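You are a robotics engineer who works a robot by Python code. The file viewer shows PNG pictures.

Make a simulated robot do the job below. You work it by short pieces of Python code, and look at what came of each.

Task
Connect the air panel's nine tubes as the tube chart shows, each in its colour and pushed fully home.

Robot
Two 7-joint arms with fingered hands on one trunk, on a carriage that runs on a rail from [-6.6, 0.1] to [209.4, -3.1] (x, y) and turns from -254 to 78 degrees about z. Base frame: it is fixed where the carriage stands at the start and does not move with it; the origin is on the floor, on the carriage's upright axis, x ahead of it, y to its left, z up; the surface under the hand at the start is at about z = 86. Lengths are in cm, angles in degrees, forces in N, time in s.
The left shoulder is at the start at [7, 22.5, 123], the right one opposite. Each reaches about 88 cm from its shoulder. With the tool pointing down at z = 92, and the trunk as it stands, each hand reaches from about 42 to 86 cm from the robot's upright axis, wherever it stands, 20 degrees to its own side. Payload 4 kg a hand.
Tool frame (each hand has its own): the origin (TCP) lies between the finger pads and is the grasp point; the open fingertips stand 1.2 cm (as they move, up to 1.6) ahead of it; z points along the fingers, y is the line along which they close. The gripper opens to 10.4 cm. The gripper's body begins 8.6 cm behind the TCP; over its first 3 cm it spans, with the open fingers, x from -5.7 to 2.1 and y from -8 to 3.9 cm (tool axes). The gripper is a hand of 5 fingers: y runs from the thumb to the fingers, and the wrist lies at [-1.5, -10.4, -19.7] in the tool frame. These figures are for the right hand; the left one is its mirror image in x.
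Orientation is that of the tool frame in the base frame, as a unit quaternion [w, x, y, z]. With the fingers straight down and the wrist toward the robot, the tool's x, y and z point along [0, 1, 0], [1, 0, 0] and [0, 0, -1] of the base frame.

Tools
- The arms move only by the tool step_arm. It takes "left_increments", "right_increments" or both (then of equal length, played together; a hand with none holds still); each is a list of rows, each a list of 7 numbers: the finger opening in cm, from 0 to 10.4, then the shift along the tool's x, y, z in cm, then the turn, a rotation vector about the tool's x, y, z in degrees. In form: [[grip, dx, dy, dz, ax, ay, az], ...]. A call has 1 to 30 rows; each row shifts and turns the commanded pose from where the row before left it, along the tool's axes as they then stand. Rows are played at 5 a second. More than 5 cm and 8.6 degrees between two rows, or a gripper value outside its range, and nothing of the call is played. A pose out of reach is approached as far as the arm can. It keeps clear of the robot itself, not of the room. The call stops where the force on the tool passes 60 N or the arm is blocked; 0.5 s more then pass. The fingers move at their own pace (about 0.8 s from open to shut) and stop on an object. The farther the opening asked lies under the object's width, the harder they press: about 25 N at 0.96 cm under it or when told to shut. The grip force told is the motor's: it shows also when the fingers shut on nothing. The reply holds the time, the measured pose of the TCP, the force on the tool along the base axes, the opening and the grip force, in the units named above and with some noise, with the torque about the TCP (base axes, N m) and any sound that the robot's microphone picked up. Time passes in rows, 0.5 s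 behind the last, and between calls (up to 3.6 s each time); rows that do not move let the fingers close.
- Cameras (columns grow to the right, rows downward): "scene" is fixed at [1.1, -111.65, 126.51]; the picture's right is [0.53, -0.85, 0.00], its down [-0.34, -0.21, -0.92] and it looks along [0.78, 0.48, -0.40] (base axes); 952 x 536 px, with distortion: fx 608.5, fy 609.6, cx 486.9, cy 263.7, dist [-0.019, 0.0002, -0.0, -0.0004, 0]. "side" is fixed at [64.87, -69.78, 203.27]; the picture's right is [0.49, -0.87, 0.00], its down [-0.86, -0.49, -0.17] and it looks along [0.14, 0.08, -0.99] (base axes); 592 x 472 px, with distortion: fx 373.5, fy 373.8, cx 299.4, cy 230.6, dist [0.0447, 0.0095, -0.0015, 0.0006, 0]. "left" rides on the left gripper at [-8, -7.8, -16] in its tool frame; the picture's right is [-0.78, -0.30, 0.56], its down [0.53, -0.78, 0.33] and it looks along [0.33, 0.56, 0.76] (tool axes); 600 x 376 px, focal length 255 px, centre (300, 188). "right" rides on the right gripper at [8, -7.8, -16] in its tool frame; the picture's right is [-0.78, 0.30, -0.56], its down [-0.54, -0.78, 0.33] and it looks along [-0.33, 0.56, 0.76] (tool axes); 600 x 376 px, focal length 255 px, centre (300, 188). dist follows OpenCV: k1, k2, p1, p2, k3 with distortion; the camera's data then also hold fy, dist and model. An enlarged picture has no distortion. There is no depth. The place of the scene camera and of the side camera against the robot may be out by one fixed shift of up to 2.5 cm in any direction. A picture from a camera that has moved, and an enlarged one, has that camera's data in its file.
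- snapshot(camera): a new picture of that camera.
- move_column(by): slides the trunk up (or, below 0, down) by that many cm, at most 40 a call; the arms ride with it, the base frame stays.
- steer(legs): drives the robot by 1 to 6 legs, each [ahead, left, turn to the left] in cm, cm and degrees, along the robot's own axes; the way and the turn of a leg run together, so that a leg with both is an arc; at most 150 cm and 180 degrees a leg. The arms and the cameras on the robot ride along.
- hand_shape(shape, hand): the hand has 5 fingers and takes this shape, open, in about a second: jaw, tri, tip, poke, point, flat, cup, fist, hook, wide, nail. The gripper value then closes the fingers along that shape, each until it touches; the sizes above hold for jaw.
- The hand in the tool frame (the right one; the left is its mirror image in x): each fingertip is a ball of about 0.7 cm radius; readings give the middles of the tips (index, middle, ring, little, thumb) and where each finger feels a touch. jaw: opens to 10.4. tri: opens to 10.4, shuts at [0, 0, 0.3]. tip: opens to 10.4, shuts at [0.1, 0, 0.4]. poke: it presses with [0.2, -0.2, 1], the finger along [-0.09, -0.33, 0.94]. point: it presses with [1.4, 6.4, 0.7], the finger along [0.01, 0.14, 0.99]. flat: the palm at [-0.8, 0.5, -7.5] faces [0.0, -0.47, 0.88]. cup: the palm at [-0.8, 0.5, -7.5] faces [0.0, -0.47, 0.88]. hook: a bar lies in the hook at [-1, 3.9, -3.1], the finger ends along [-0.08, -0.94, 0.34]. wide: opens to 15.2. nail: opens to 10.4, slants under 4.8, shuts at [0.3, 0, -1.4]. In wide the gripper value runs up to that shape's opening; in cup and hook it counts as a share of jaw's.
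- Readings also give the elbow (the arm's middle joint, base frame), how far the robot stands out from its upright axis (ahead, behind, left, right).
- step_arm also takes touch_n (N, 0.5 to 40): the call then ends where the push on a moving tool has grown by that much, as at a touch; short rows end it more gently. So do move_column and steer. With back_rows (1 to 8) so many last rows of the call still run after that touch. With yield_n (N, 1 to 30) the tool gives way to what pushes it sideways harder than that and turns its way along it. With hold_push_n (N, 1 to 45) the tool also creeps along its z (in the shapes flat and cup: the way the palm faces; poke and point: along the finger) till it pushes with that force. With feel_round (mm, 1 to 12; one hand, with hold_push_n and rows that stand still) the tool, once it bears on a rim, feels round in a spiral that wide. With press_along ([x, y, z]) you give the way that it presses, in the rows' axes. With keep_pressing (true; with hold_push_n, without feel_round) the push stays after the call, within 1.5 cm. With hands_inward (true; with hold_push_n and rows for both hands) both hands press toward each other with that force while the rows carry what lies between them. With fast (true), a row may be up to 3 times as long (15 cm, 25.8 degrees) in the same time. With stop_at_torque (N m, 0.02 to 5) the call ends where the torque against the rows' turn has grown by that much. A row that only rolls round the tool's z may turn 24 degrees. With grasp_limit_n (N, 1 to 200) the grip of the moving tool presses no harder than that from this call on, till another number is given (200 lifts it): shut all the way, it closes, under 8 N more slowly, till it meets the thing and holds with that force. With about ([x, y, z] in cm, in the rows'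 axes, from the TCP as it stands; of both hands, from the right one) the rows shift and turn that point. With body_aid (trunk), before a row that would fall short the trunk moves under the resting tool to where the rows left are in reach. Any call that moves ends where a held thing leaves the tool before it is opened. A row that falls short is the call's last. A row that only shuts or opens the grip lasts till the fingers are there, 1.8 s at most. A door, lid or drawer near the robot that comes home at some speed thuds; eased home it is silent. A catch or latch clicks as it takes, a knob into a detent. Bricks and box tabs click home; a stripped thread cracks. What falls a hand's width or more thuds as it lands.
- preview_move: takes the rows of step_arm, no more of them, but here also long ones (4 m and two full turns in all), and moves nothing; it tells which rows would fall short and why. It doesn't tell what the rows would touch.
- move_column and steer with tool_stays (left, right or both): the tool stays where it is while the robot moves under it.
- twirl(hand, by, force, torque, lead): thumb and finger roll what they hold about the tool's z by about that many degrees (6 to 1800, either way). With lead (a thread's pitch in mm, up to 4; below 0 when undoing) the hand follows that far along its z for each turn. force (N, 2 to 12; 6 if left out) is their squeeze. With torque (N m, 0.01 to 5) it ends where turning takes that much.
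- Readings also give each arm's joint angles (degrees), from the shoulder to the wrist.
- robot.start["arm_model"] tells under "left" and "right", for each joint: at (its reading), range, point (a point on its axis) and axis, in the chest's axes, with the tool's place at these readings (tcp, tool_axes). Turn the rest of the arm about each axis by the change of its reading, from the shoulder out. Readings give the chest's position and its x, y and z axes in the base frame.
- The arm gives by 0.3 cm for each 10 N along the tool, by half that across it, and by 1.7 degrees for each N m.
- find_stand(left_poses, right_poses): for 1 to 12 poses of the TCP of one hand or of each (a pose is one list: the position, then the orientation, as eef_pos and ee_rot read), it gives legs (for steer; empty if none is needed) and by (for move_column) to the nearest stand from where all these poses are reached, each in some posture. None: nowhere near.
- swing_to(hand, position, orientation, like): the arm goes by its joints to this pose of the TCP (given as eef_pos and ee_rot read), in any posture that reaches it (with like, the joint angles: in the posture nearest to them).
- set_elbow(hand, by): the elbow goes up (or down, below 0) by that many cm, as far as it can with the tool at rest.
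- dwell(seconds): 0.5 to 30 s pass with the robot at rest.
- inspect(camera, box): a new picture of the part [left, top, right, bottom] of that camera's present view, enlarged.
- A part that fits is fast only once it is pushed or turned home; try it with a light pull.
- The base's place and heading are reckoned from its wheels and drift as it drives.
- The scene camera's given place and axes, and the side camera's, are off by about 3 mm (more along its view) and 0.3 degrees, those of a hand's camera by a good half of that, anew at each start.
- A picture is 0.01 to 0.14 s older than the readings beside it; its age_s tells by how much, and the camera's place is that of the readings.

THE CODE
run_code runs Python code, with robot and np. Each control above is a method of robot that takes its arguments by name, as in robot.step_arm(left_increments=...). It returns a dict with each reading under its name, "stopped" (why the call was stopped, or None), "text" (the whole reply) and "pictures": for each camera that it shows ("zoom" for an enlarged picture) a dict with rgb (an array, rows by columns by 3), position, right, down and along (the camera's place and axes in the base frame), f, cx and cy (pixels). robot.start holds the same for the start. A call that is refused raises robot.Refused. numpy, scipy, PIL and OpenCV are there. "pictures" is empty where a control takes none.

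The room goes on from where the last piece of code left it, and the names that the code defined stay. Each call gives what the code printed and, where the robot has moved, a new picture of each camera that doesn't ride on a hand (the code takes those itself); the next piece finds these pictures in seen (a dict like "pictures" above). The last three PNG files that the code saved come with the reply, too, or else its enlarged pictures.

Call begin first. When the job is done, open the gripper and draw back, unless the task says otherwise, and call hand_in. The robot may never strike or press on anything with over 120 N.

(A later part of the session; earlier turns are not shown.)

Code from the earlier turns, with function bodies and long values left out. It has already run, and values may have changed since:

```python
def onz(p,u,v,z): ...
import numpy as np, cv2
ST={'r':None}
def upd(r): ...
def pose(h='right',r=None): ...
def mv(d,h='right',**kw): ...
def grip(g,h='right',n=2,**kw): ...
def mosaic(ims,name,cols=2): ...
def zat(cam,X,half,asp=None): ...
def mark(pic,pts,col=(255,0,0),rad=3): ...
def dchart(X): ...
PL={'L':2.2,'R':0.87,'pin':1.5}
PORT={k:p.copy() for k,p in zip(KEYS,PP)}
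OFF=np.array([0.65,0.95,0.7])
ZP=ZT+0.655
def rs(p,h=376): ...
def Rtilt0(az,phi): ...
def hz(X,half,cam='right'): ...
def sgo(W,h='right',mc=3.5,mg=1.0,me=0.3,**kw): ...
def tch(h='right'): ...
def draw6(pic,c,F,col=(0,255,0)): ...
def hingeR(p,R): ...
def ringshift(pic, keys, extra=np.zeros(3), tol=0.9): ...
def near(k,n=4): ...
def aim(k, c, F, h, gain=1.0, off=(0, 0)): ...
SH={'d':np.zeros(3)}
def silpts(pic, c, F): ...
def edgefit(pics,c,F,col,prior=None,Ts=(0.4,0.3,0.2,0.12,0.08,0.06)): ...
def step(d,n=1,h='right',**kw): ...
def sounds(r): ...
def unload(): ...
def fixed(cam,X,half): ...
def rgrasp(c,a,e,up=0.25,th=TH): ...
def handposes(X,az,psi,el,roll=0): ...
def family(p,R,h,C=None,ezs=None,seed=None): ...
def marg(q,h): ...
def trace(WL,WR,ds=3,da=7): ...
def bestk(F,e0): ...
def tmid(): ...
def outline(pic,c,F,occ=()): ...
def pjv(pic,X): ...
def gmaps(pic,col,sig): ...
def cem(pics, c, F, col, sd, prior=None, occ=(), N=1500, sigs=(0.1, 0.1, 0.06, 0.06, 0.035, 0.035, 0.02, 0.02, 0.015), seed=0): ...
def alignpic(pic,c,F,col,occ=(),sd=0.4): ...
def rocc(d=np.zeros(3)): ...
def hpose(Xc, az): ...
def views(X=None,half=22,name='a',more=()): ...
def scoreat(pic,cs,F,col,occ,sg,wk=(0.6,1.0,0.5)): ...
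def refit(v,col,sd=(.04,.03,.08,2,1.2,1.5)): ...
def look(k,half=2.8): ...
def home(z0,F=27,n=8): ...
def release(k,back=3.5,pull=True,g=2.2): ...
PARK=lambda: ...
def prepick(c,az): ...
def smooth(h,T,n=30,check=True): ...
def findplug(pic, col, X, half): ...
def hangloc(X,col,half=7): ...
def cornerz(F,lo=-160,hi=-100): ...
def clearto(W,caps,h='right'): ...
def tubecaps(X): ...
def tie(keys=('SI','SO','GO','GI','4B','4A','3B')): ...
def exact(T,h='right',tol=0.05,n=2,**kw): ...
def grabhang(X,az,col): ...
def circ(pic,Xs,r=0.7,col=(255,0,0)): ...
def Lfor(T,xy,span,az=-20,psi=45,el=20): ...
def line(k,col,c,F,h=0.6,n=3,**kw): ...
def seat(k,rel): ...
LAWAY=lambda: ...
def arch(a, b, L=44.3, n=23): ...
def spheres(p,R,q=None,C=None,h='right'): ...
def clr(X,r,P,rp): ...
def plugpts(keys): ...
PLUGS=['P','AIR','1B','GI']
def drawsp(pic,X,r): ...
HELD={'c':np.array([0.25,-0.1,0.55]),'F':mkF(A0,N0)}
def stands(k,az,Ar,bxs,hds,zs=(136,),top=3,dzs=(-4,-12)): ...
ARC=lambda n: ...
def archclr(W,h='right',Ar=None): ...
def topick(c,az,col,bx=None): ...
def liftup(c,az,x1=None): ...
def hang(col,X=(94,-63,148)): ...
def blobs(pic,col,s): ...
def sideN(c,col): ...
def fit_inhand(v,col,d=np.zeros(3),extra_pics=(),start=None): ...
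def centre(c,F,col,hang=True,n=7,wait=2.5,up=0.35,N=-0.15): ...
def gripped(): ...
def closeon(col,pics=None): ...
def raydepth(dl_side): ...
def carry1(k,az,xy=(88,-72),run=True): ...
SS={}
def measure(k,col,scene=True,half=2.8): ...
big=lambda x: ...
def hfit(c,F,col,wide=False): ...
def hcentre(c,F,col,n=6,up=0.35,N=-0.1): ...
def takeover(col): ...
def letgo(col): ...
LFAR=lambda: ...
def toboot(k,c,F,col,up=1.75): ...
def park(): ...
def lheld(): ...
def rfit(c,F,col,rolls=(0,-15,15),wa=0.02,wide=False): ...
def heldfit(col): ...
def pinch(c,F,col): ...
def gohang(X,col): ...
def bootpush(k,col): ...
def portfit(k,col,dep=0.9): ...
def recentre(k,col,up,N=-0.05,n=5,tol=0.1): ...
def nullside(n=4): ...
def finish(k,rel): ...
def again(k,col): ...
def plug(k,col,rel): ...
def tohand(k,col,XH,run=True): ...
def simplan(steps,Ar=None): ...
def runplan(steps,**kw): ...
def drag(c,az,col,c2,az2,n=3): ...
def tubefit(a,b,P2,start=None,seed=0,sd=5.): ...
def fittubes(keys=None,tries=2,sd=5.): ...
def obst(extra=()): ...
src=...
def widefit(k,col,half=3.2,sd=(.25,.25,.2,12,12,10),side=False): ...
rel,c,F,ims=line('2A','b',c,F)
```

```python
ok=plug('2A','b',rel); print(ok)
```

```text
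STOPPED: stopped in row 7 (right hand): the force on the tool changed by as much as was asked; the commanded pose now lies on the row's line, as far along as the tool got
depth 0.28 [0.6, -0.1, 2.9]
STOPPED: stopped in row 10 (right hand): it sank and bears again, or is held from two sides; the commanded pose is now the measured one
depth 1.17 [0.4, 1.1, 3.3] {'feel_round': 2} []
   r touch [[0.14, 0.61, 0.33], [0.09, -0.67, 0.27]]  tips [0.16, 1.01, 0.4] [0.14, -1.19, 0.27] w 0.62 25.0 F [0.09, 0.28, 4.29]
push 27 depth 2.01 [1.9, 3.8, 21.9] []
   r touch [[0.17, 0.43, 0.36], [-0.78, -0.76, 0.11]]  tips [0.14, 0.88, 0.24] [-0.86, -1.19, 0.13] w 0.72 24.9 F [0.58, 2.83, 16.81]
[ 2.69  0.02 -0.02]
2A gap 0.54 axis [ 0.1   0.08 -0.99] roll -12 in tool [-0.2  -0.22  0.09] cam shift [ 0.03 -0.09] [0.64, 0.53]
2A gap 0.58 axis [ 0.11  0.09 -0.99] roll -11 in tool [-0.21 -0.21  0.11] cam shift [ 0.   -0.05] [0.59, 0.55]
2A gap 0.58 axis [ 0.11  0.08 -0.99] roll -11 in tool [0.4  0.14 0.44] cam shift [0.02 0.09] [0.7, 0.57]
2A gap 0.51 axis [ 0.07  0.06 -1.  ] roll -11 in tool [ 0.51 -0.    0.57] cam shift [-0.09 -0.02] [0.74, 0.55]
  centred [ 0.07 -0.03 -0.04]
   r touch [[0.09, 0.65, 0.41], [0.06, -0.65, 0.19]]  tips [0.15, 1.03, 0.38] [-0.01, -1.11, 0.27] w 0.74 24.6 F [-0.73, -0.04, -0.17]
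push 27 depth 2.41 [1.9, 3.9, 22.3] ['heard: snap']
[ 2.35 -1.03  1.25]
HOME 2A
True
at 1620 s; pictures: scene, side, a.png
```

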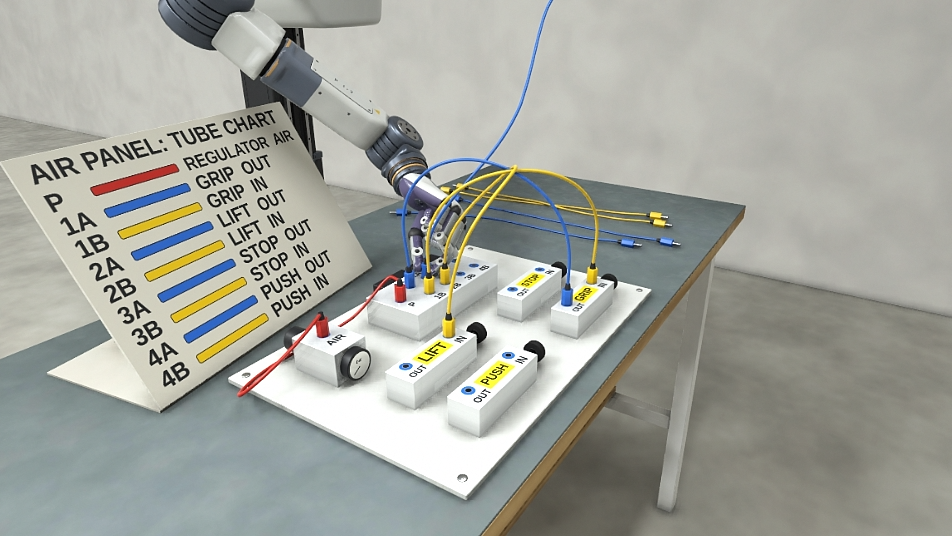

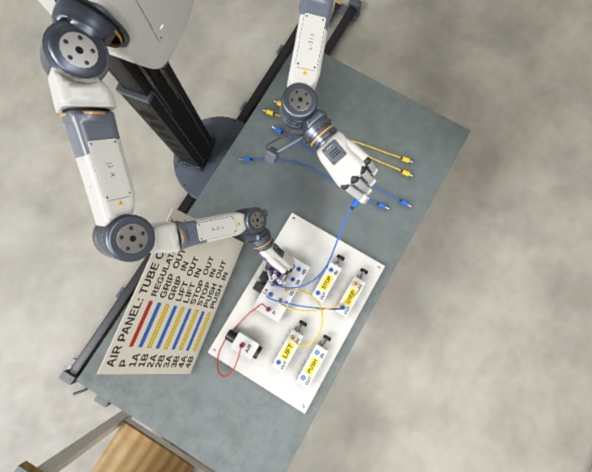

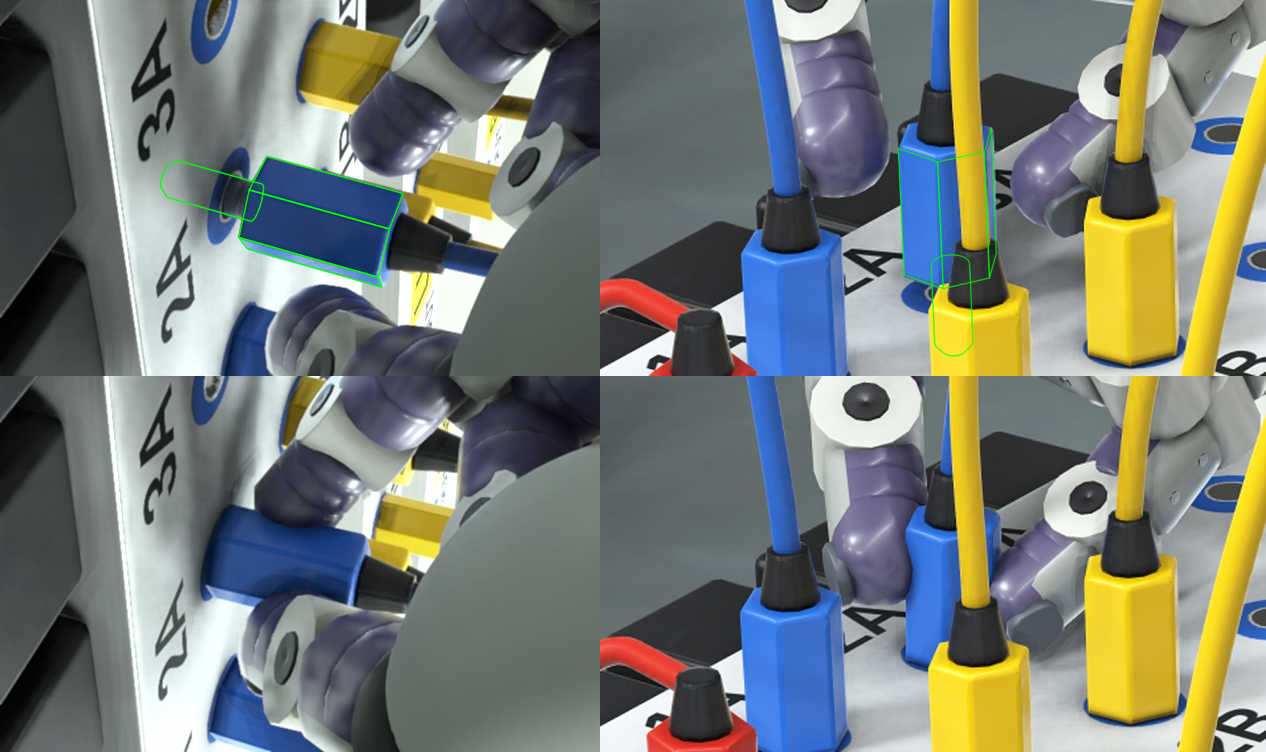

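```python
release('2A',g=2.0); PLUGS.append('2A')
tohand('2A','b',np.array([92,-68,118.]),run=False)
```

```text
pull [3.32, -0.72, -0.14] rose 0.05
   r touch None  tips [0.03, 1.7, 0.37] [-0.01, -1.81, 0.32] w 2.0 0.0 F [0.5, 0.8, -0.4]
span 35.9 39.4 arch 3.7 at 1/40, plugs 3.6 {'chart': 5.3, 'err': 0.0, 'gap': 4.2, 'low': 101.3, 'span': 35.5}
0 gap 10.4 ((4, 1), 3) 3 chart 5.5 err 0.0 |q6| 73 jm 15 L [87, -8, -93, 72, 5, -51, 68] R [56, 66, -94, 112, 2, -78, 50]
1 gap 4.4 ((4, 4), 5) 5 chart 8.6 err 0.0 |q6| 74 jm 17 L [81, 2, -95, 81, -4, -51, 73] R [67, 83, -81, 125, 37, -74, 56]
2 gap 5.1 ((4, 4), 1) 5 chart 18.6 err 0.0 |q6| 58 jm 19 L [61, -1, -89, 76, -34, -60, 107] R [76, 89, -71, 120, 76, -58, 50]
3 gap 14.5 ((3, 3), 6) 6 chart 20.3 err 0.0 |q6| 65 jm 22 L [61, -1, -89, 76, -34, -60, 107] R [88, 49, -69, 69, 93, -87, 63]
4 gap 10.5 ((3, 3), 3) 3 chart 19.6 err 0.0 |q6| 81 jm 22 L [61, -1, -89, 76, -34, -60, 107] R [82, 48, -71, 70, 91, -81, 64]
at 1625 s; pictures: scene, side
```

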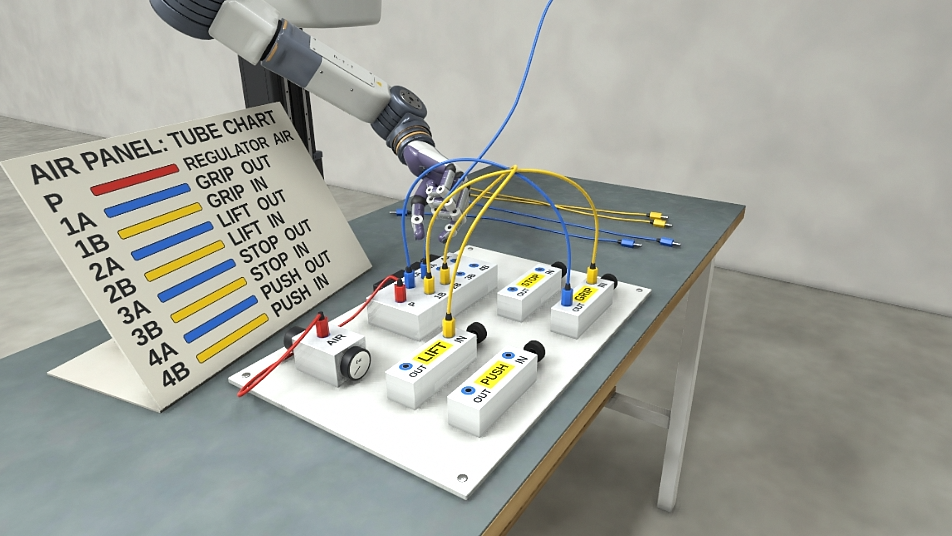

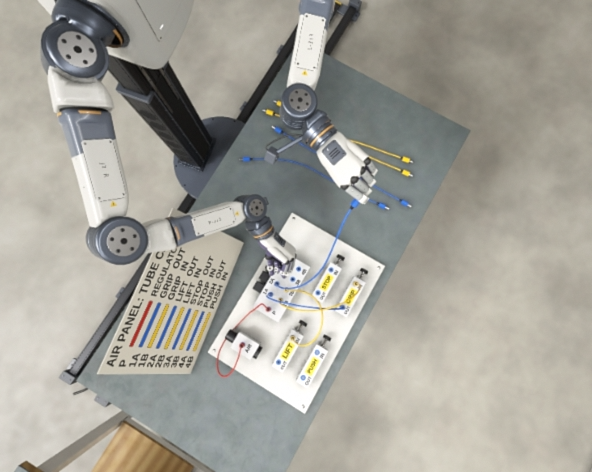

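```python
a1=tohand('2A','b',np.array([92,-68,118.])); print(lheld())
views([80,-66,110],22,more=[a1])
```

```text
span 35.9 39.4 arch 3.7 at 1/40, plugs 3.6 {'chart': 5.3, 'err': 0.0, 'gap': 4.2, 'low': 101.3, 'span': 35.5}
   l touch [[-0.19, 0.07, -1.02], [-0.26, -0.36, -1.09]]  tips [-0.44, 0.57, -1.45] [-0.22, -0.96, -1.49] w 0.0 7.0 F [-0.06, -0.17, -0.2]
True
at 1634 s; pictures: scene, side, a.png
```

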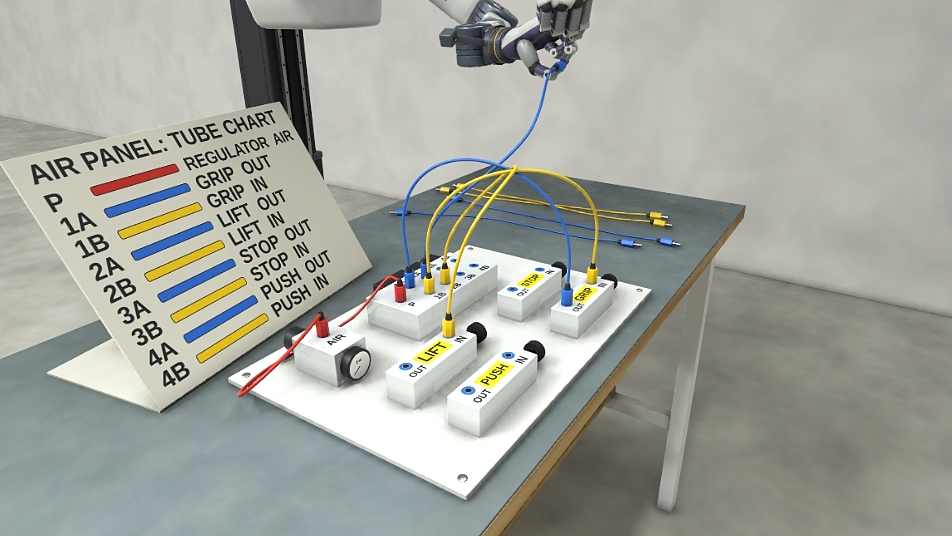

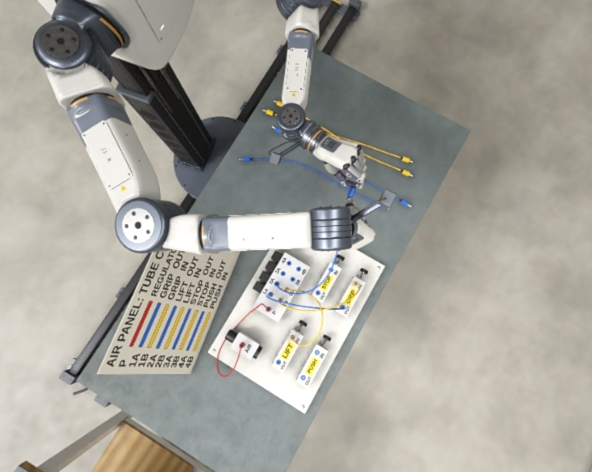

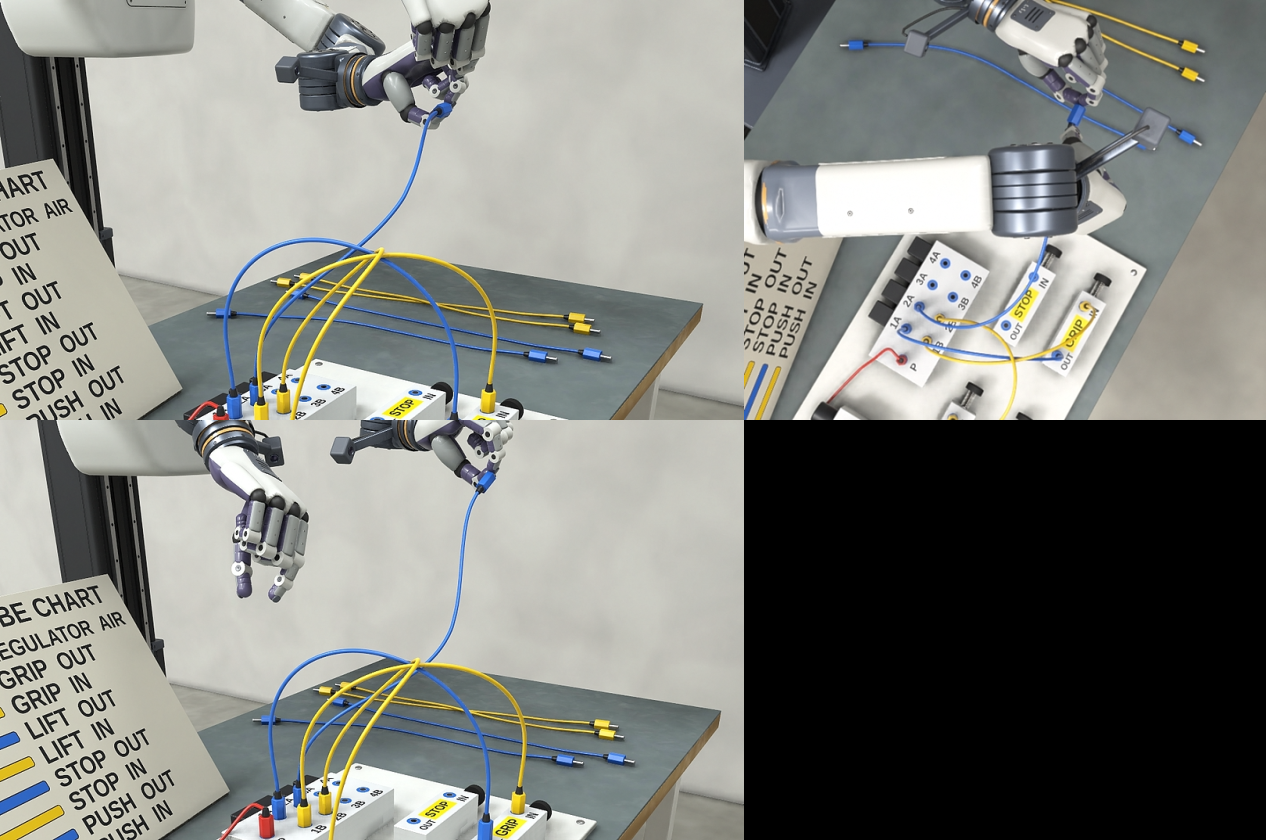

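```python
c,F,ims=takeover('b')
if closeon('b'):
    ims2=letgo('b'); sgo([LAWAY(),LFAR()],'left'); mosaic(ims+ims2,'a')
else: mosaic(ims,'a')
```

```text
in left [-2.1  -0.21 -0.42] a [ 0.95  0.03 -0.3 ] e [-0.01 -0.99 -0.14] [[0.66, 0.2, 0.36], [0.51, 0.41, 0.67]]
  centre: along -0.01 y 0.11 N 0.05 turn 0.2 [[0.79, 0.02, 0.47], [0.47, 0.37, 0.54]]
   r touch [[0.09, 0.8, 0.49], [0.04, -0.57, 0.28]]  tips [0.08, 1.2, 0.5] [-0.01, -1.0, 0.33] w 0.53 25.3 F [-0.61, -1.53, 0.03]
   r touch [[0.12, 0.8, 0.58], [-0.03, -0.48, 0.31]]  tips [0.08, 1.2, 0.5] [0.01, -0.91, 0.26] w 0.39 25.7 F [-0.02, 0.01, -0.03]
held [0.33 0.06 0.48] [ 0.76 -0.01  0.65] [-0.65 -0.02  0.76] [[0.56, 0.41, 0.37], [0.6, 0.67, 0.32]]
at 1653 s; pictures: scene, side, a.png
```

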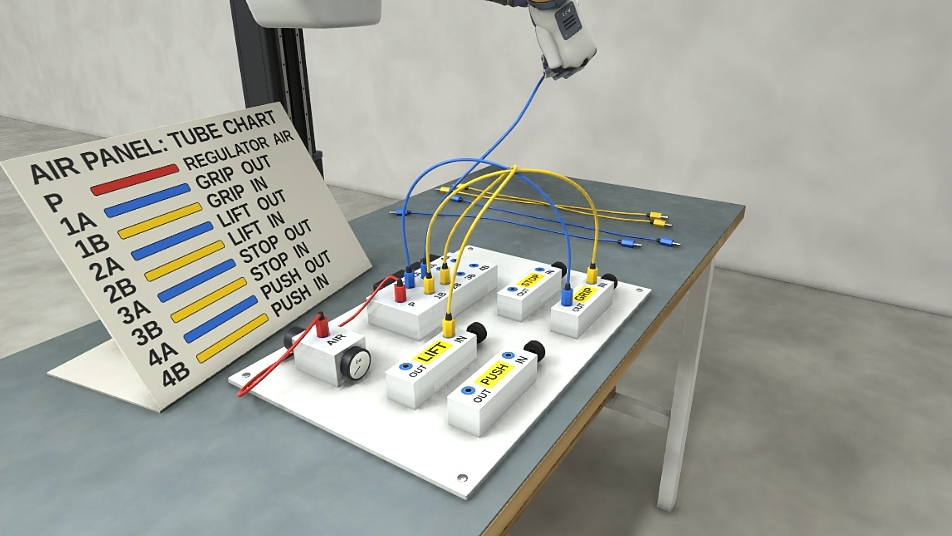

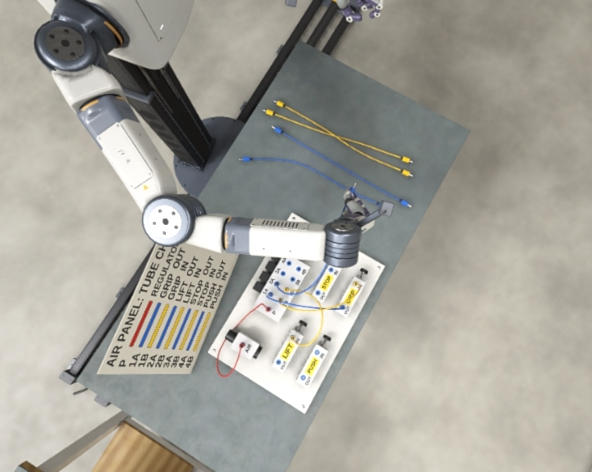

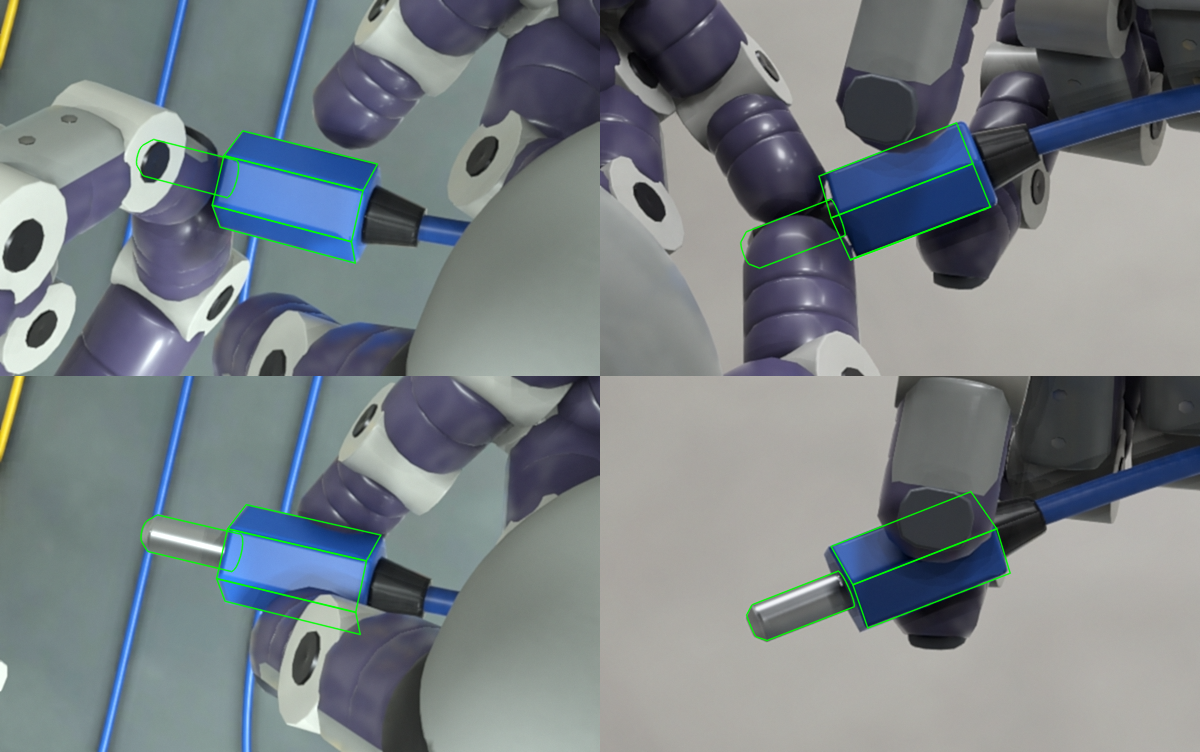

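```python
src='''
def gripped():
    t=ST['r'].get('right_touch'); f=ST['r']['right_fingertips']
    return bool(t and t[0] and t[4] and min(t[0][2],t[4][2])>-0.15 and np.linalg.norm(np.array(f[0])-f[4])>1.85)
'''
open('lib9.py','a').write(src); exec(src)
print(gripped(),PORT['AIR'],PORT['P'])
plan=[(np.array([84,-64,116.]),Rtilt0(0,5)), hpose(np.array([76,-59,111.]),-152), ('stand',84,-72,140), hpose(np.array([66,-56,112.]),-150), hpose(np.array([57,-60,113.]),-138), ('stand',52,-62,140), hpose(np.array([49,-65,109.]),-125), hpose(np.array([45.5,-71,101.]),-118), hpose(PORT['LO']+[0,0,4.6],-116),hpose(PORT['LO']+[0,0,0.3],-116)]
simplan(plan)
for az in (-105,-120,-135): print(az); stands('LO',az,obst(),(40,46,52,58),(-55,-62,-70),zs=(140,))
```

```text
True [ 44.36 -61.54  91.3 ] [ 56.83 -63.02  90.89]
go    {'chart': 16.5, 'arch': 17.7, 'plugs': 26.5, 'gap': 29.6, 'q6': 66.8, 'jm': 34.9, 'err': -0.0} [72, 63, -76, 109, 53, -67, 62] el [ 56. -33. 135.]
go    {'chart': 12.8, 'arch': 14.6, 'plugs': 19.8, 'gap': 25.9, 'q6': 68.2, 'jm': 18.9, 'err': -0.0} [69, 66, -95, 125, 8, -81, 40] el [ 55. -32. 134.]
stand {'chart': 12.7, 'arch': 14.6, 'plugs': 19.8, 'gap': 11.2, 'q6': 81.4, 'jm': 8.9, 'err': -0.0} [68, 43, -92, 120, 12, -106, 46] el [ 52. -45. 130.]
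go    {'chart': 10.9, 'arch': 9.4, 'plugs': 18.1, 'gap': 17.9, 'q6': 98.4, 'jm': 9.6, 'err': -0.0} [67, 63, -94, 134, 8, -98, 46] el [ 42. -39. 133.]
go    {'chart': 8.1, 'arch': 6.3, 'plugs': 18.0, 'gap': 27.9, 'q6': 62.6, 'jm': 9.4, 'err': -0.0} [68, 87, -95, 132, 7, -63, 34] el [ 34. -29. 138.]
stand {'chart': 8.3, 'arch': 6.6, 'plugs': 18.7, 'gap': 8.6, 'q6': 62.6, 'jm': 11.2, 'err': -0.0} [70, 41, -90, 118, 14, -104, 42] el [ 29. -50. 131.]
go    {'chart': 7.9, 'arch': 6.2, 'plugs': 14.6, 'gap': 17.4, 'q6': 73.8, 'jm': 15.6, 'err': -0.0} [67, 61, -95, 120, 6, -74, 37] el [ 18. -46. 133.]
go    {'chart': 7.9, 'arch': 5.5, 'plugs': 9.0, 'gap': 29.9, 'q6': 49.5, 'jm': 26.3, 'err': -0.0} [61, 63, -98, 103, -5, -49, 41] el [ 16. -44. 132.]
go    {'chart': 6.9, 'arch': 3.1, 'plugs': 4.5, 'gap': 33.0, 'q6': 41.3, 'jm': 43.9, 'err': -0.0} [56, 58, -98, 90, -13, -41, 48] el [ 19. -45. 129.]
go    {'chart': 4.9, 'arch': 2.7, 'plugs': 1.9, 'gap': 33.0, 'q6': 39.4, 'jm': 49.6, 'err': -0.0} [51, 54, -97, 83, -20, -39, 54] el [ 20. -45. 126.]
-105
-120
-135
at 1653 s; pictures: none, as the robot has not moved
```

```python
plan[6:]=[hpose(np.array([49,-65,109.]),-128), hpose(np.array([45.5,-71,101.]),-123), hpose(PORT['LO']+[0,0,4.6],-122),hpose(PORT['LO']+[0,0,0.3],-122)]
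r=runplan(plan[:5],touch_n=6); print(r and r['stopped']); tch(); views([62,-66,105],22)
```

```text
miss 0.41 0.3
None
   r touch [[0.11, 0.86, 0.38], [0.04, -0.44, 0.33]]  tips [0.08, 1.2, 0.5] [0.01, -0.91, 0.26] w 0.39 25.0 F [-0.8, -1.3, -0.3]
at 1677 s; pictures: scene, side, a.png
```

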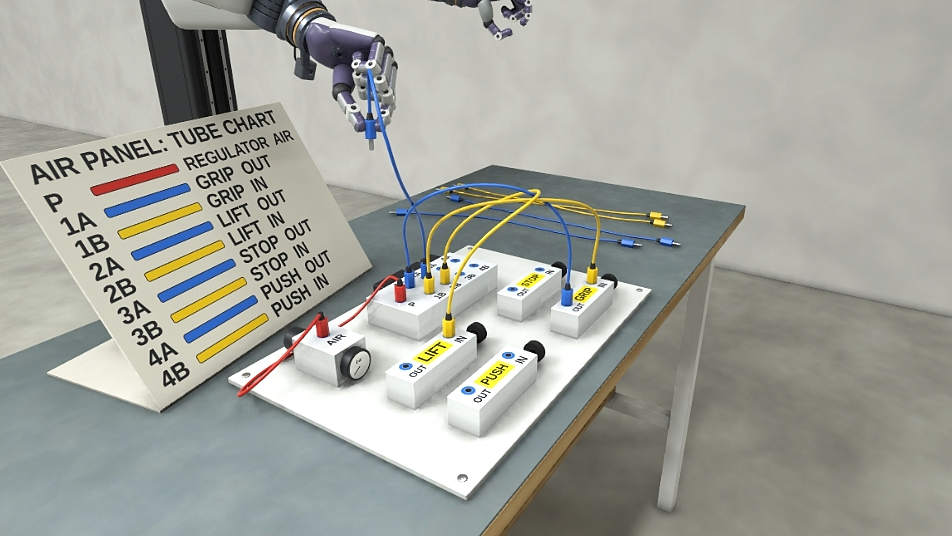

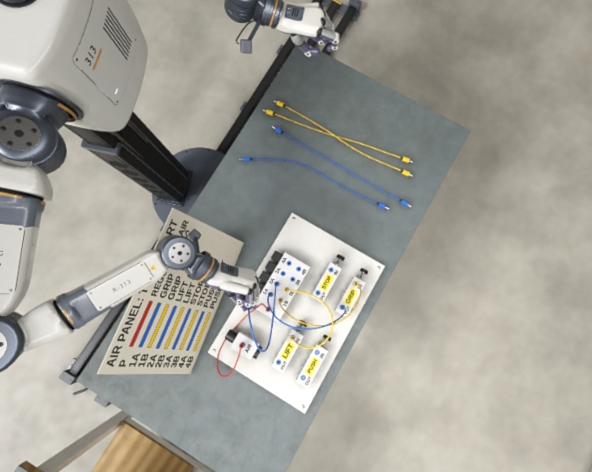

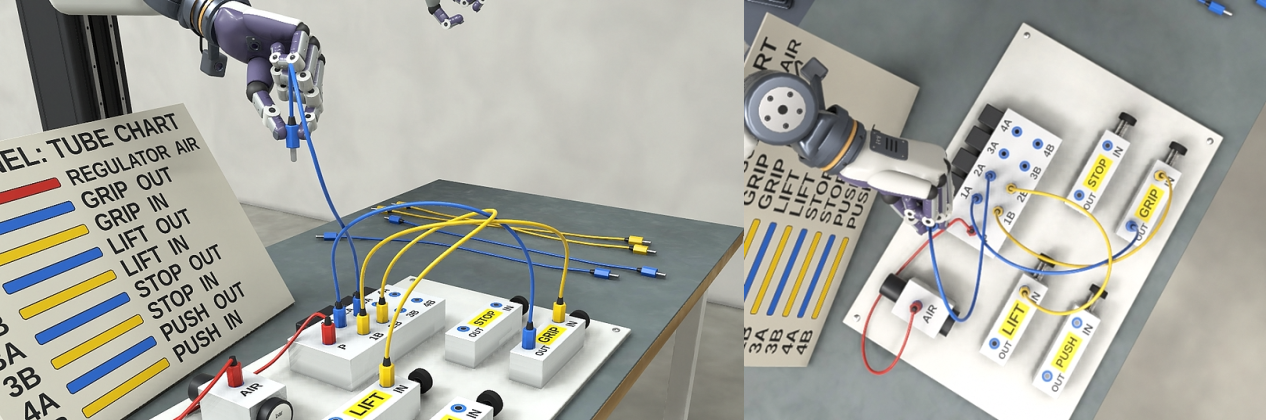

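```python
mosaic(fittubes(sd=7.,tries=3),'a'); simplan(plan[5:])
```

```text
1B GI [0.1, 0.09, 0.1, 0.09] top [ 62.4 -79.3 106.1]
1A GO [0.11, 0.11, 0.11, 0.11] top [ 59.2 -75.2 108. ]
2B LI [0.12, 0.11, 0.12, 0.11] top [ 62.2 -80.1 106.9]
stand {'chart': 8.4, 'arch': 8.9, 'plugs': 18.7, 'gap': 8.5, 'q6': 62.0, 'jm': 11.2, 'err': -0.0} [69, 41, -89, 118, 13, -104, 41] el [ 29. -50. 130.]
go    {'chart': 8.2, 'arch': 6.3, 'plugs': 14.6, 'gap': 17.3, 'q6': 77.4, 'jm': 15.2, 'err': -0.0} [66, 60, -93, 119, 6, -77, 37] el [ 18. -46. 132.]
go    {'chart': 8.2, 'arch': 4.1, 'plugs': 8.8, 'gap': 28.9, 'q6': 55.3, 'jm': 26.9, 'err': -0.0} [60, 61, -96, 103, -3, -55, 42] el [ 17. -45. 131.]
go    {'chart': 7.4, 'arch': 2.9, 'plugs': 4.4, 'gap': 33.0, 'q6': 47.9, 'jm': 44.2, 'err': -0.0} [56, 56, -97, 90, -10, -48, 48] el [ 20. -45. 128.]
go    {'chart': 5.3, 'arch': 2.2, 'plugs': 2.0, 'gap': 33.0, 'q6': 45.6, 'jm': 50.3, 'err': -0.0} [51, 51, -97, 83, -15, -46, 53] el [ 21. -45. 126.]
at 1677 s; pictures: a.png
```

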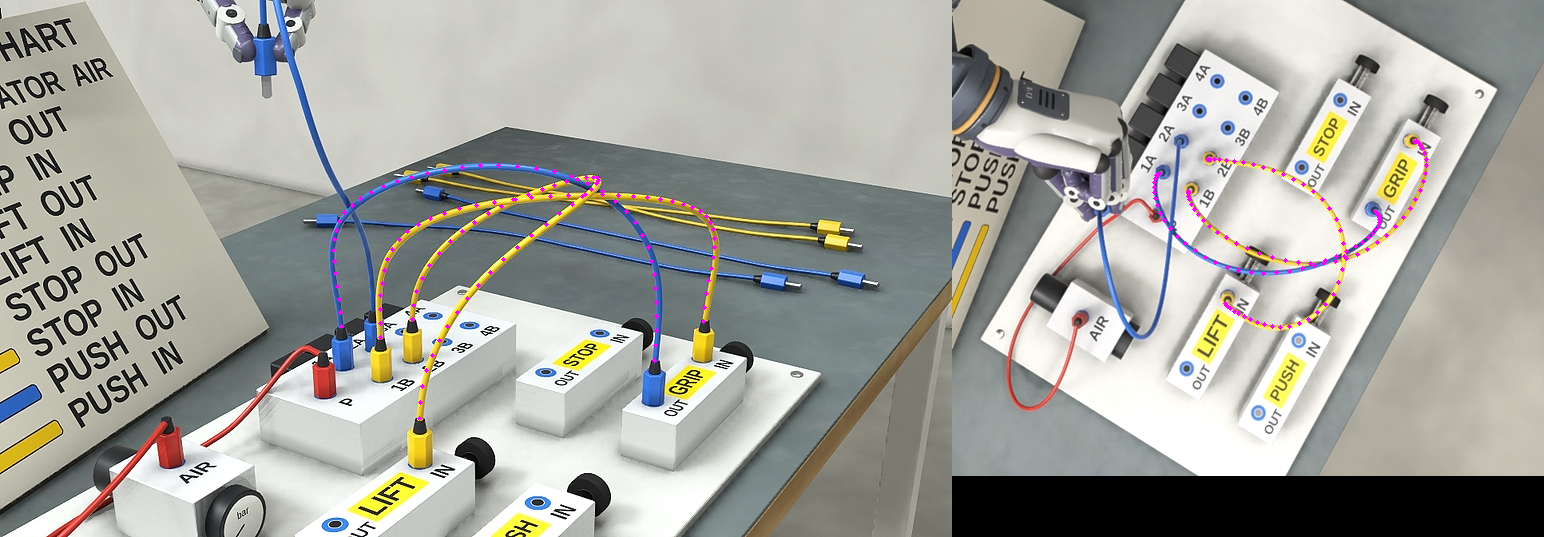

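```python
r=runplan(plan[5:8],touch_n=6); print(r and r['stopped']); tch(); views([56,-70,100],20)
```

```text
STOPPED: stopped in row 2 (right hand): the held thing left the tool; the commanded pose is now the measured one
stopped in row 2 (right hand): the held thing left the tool; the commanded pose is now the measured one
   r touch None  tips [0.4, -1.03, -0.16] [-0.57, 0.35, -0.2] w 0.0 10.8 F [-0.1, -0.5, 0.1]
at 1687 s; pictures: scene, side, a.png
```

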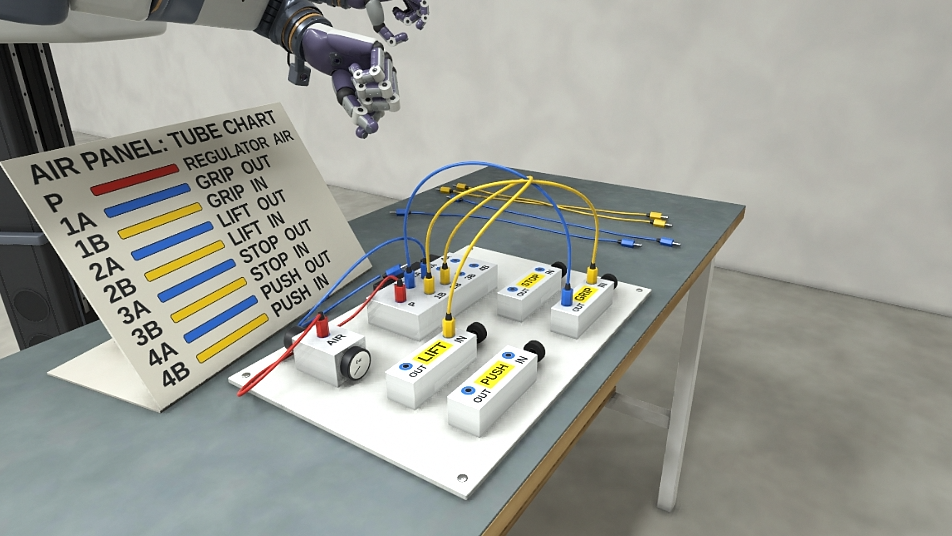

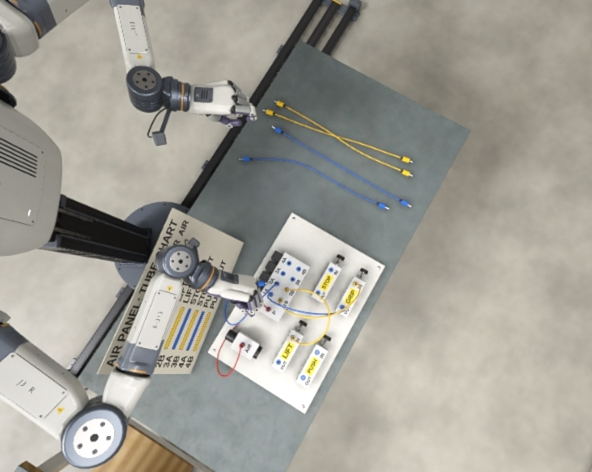

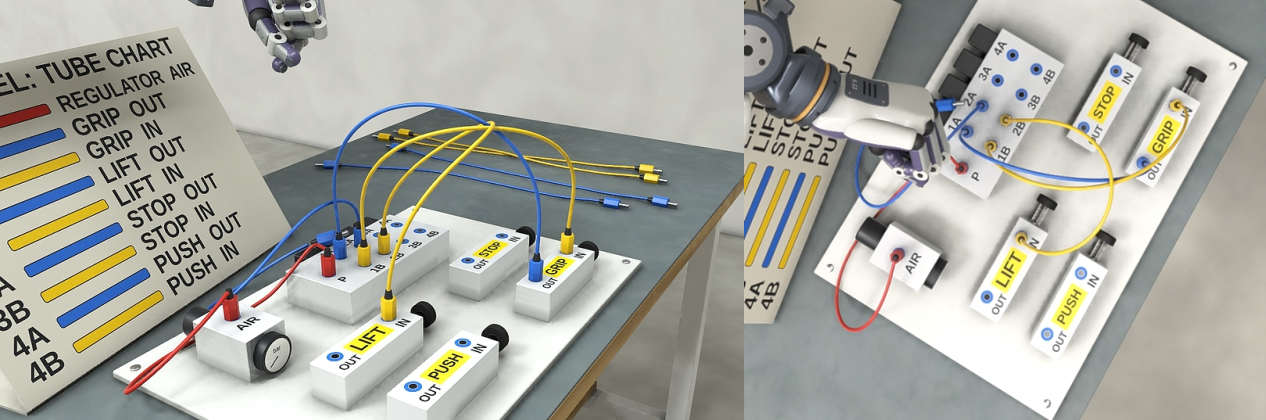

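```python
print(ST['r'].get('text','')[-400:])
grip(2.6); p,R=pose(); print(p)
v=hz(np.array([62.5,-58,90.5]),7)
sgo([(p+[-8,-3,10],R)])
mosaic([v['rgb'],rs(fixed('side',[57,-57,90],11)),rs(fixed('scene',[58,-57,91],9)),rs(fixed('side',[63,-58,90.5],4)),rs(fixed('scene',[63,-58,91],3.5))],'a')
```

```text
about the tool's z of: [30.0, -230.0]
trunk travel left (down, up): [-89.5, 4.5]
robot x, y, heading: [51.5, -0.99, -61.8]
stands out: [98.3, 50.0, 163.3, 76.3]
chest position: [51.65, -0.65, 140.04]
chest axes: [[0.4727, -0.8812, 0.0], [0.8812, 0.4727, -0.0001], [0.0001, 0.0, 1.0]]
heard: thud
stopped in row 2 (right hand): the held thing left the tool; the commanded pose is now the measured one
[ 55.78 -61.04 113.1 ]
at 1692 s; pictures: scene, side, a.png
```

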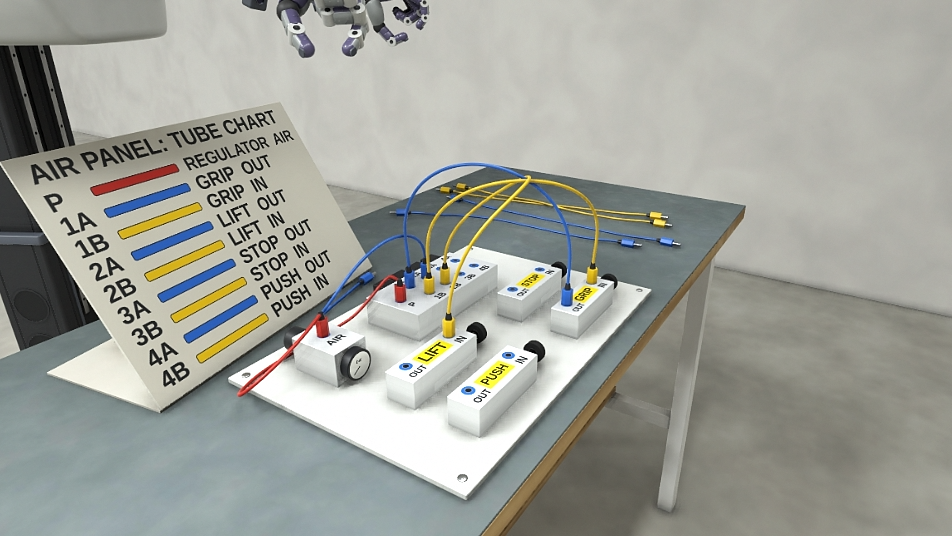

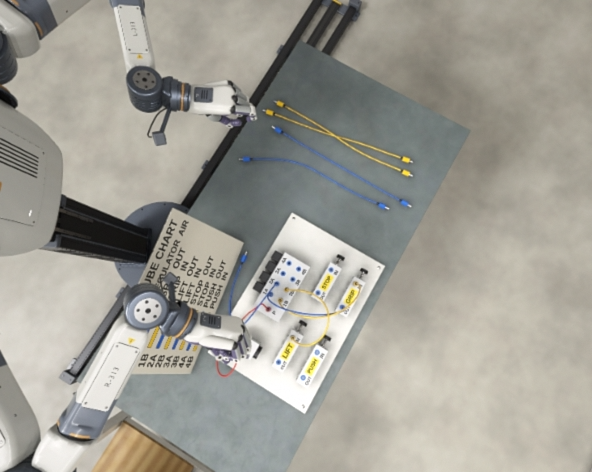

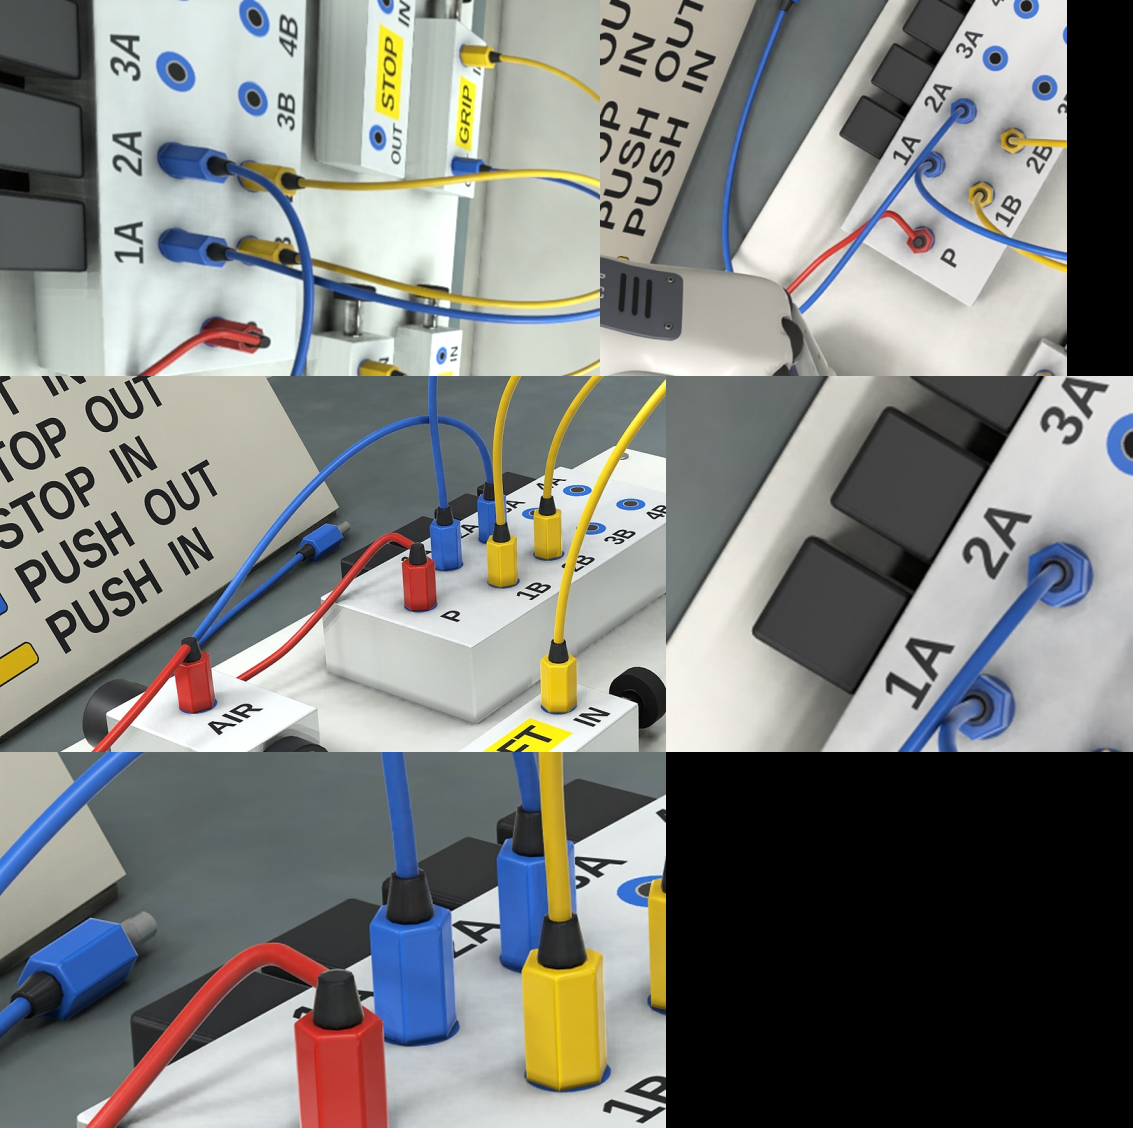

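```python
park()
t=fixed('side',[64,-50,86.6],14); t2=fixed('side',[66,-49,86.6],5); s2=fixed('scene',[66,-49,86.6],5)
B=blobs(t2,'b',t2['f']/((np.array([66,-49,86.6])-t2['position'])@t2['along'])); print([onz(t2,b[0],b[1],ZP) for b in B])
G=[np.array([x,y,85.95]) for x in range(50,85,5) for y in range(-60,-39,5)]
mosaic([mark(t,G),t2['rgb'],s2['rgb']],'a')
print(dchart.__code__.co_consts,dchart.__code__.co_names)
for y in (-50,-48,-46,-44): print(y,[round(dchart(np.array([66,y,z])),1) for z in (86.6,90,95,100,110)])
```

```text
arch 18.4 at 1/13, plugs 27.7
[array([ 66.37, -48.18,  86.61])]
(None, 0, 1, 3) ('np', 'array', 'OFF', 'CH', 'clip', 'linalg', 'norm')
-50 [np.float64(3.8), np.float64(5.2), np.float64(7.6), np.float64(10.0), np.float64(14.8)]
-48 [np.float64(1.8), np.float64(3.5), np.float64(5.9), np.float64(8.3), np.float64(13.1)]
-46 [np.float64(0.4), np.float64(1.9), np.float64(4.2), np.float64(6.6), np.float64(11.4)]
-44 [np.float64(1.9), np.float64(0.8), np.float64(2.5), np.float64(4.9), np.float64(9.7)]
at 1694 s; pictures: scene, side, a.png
```

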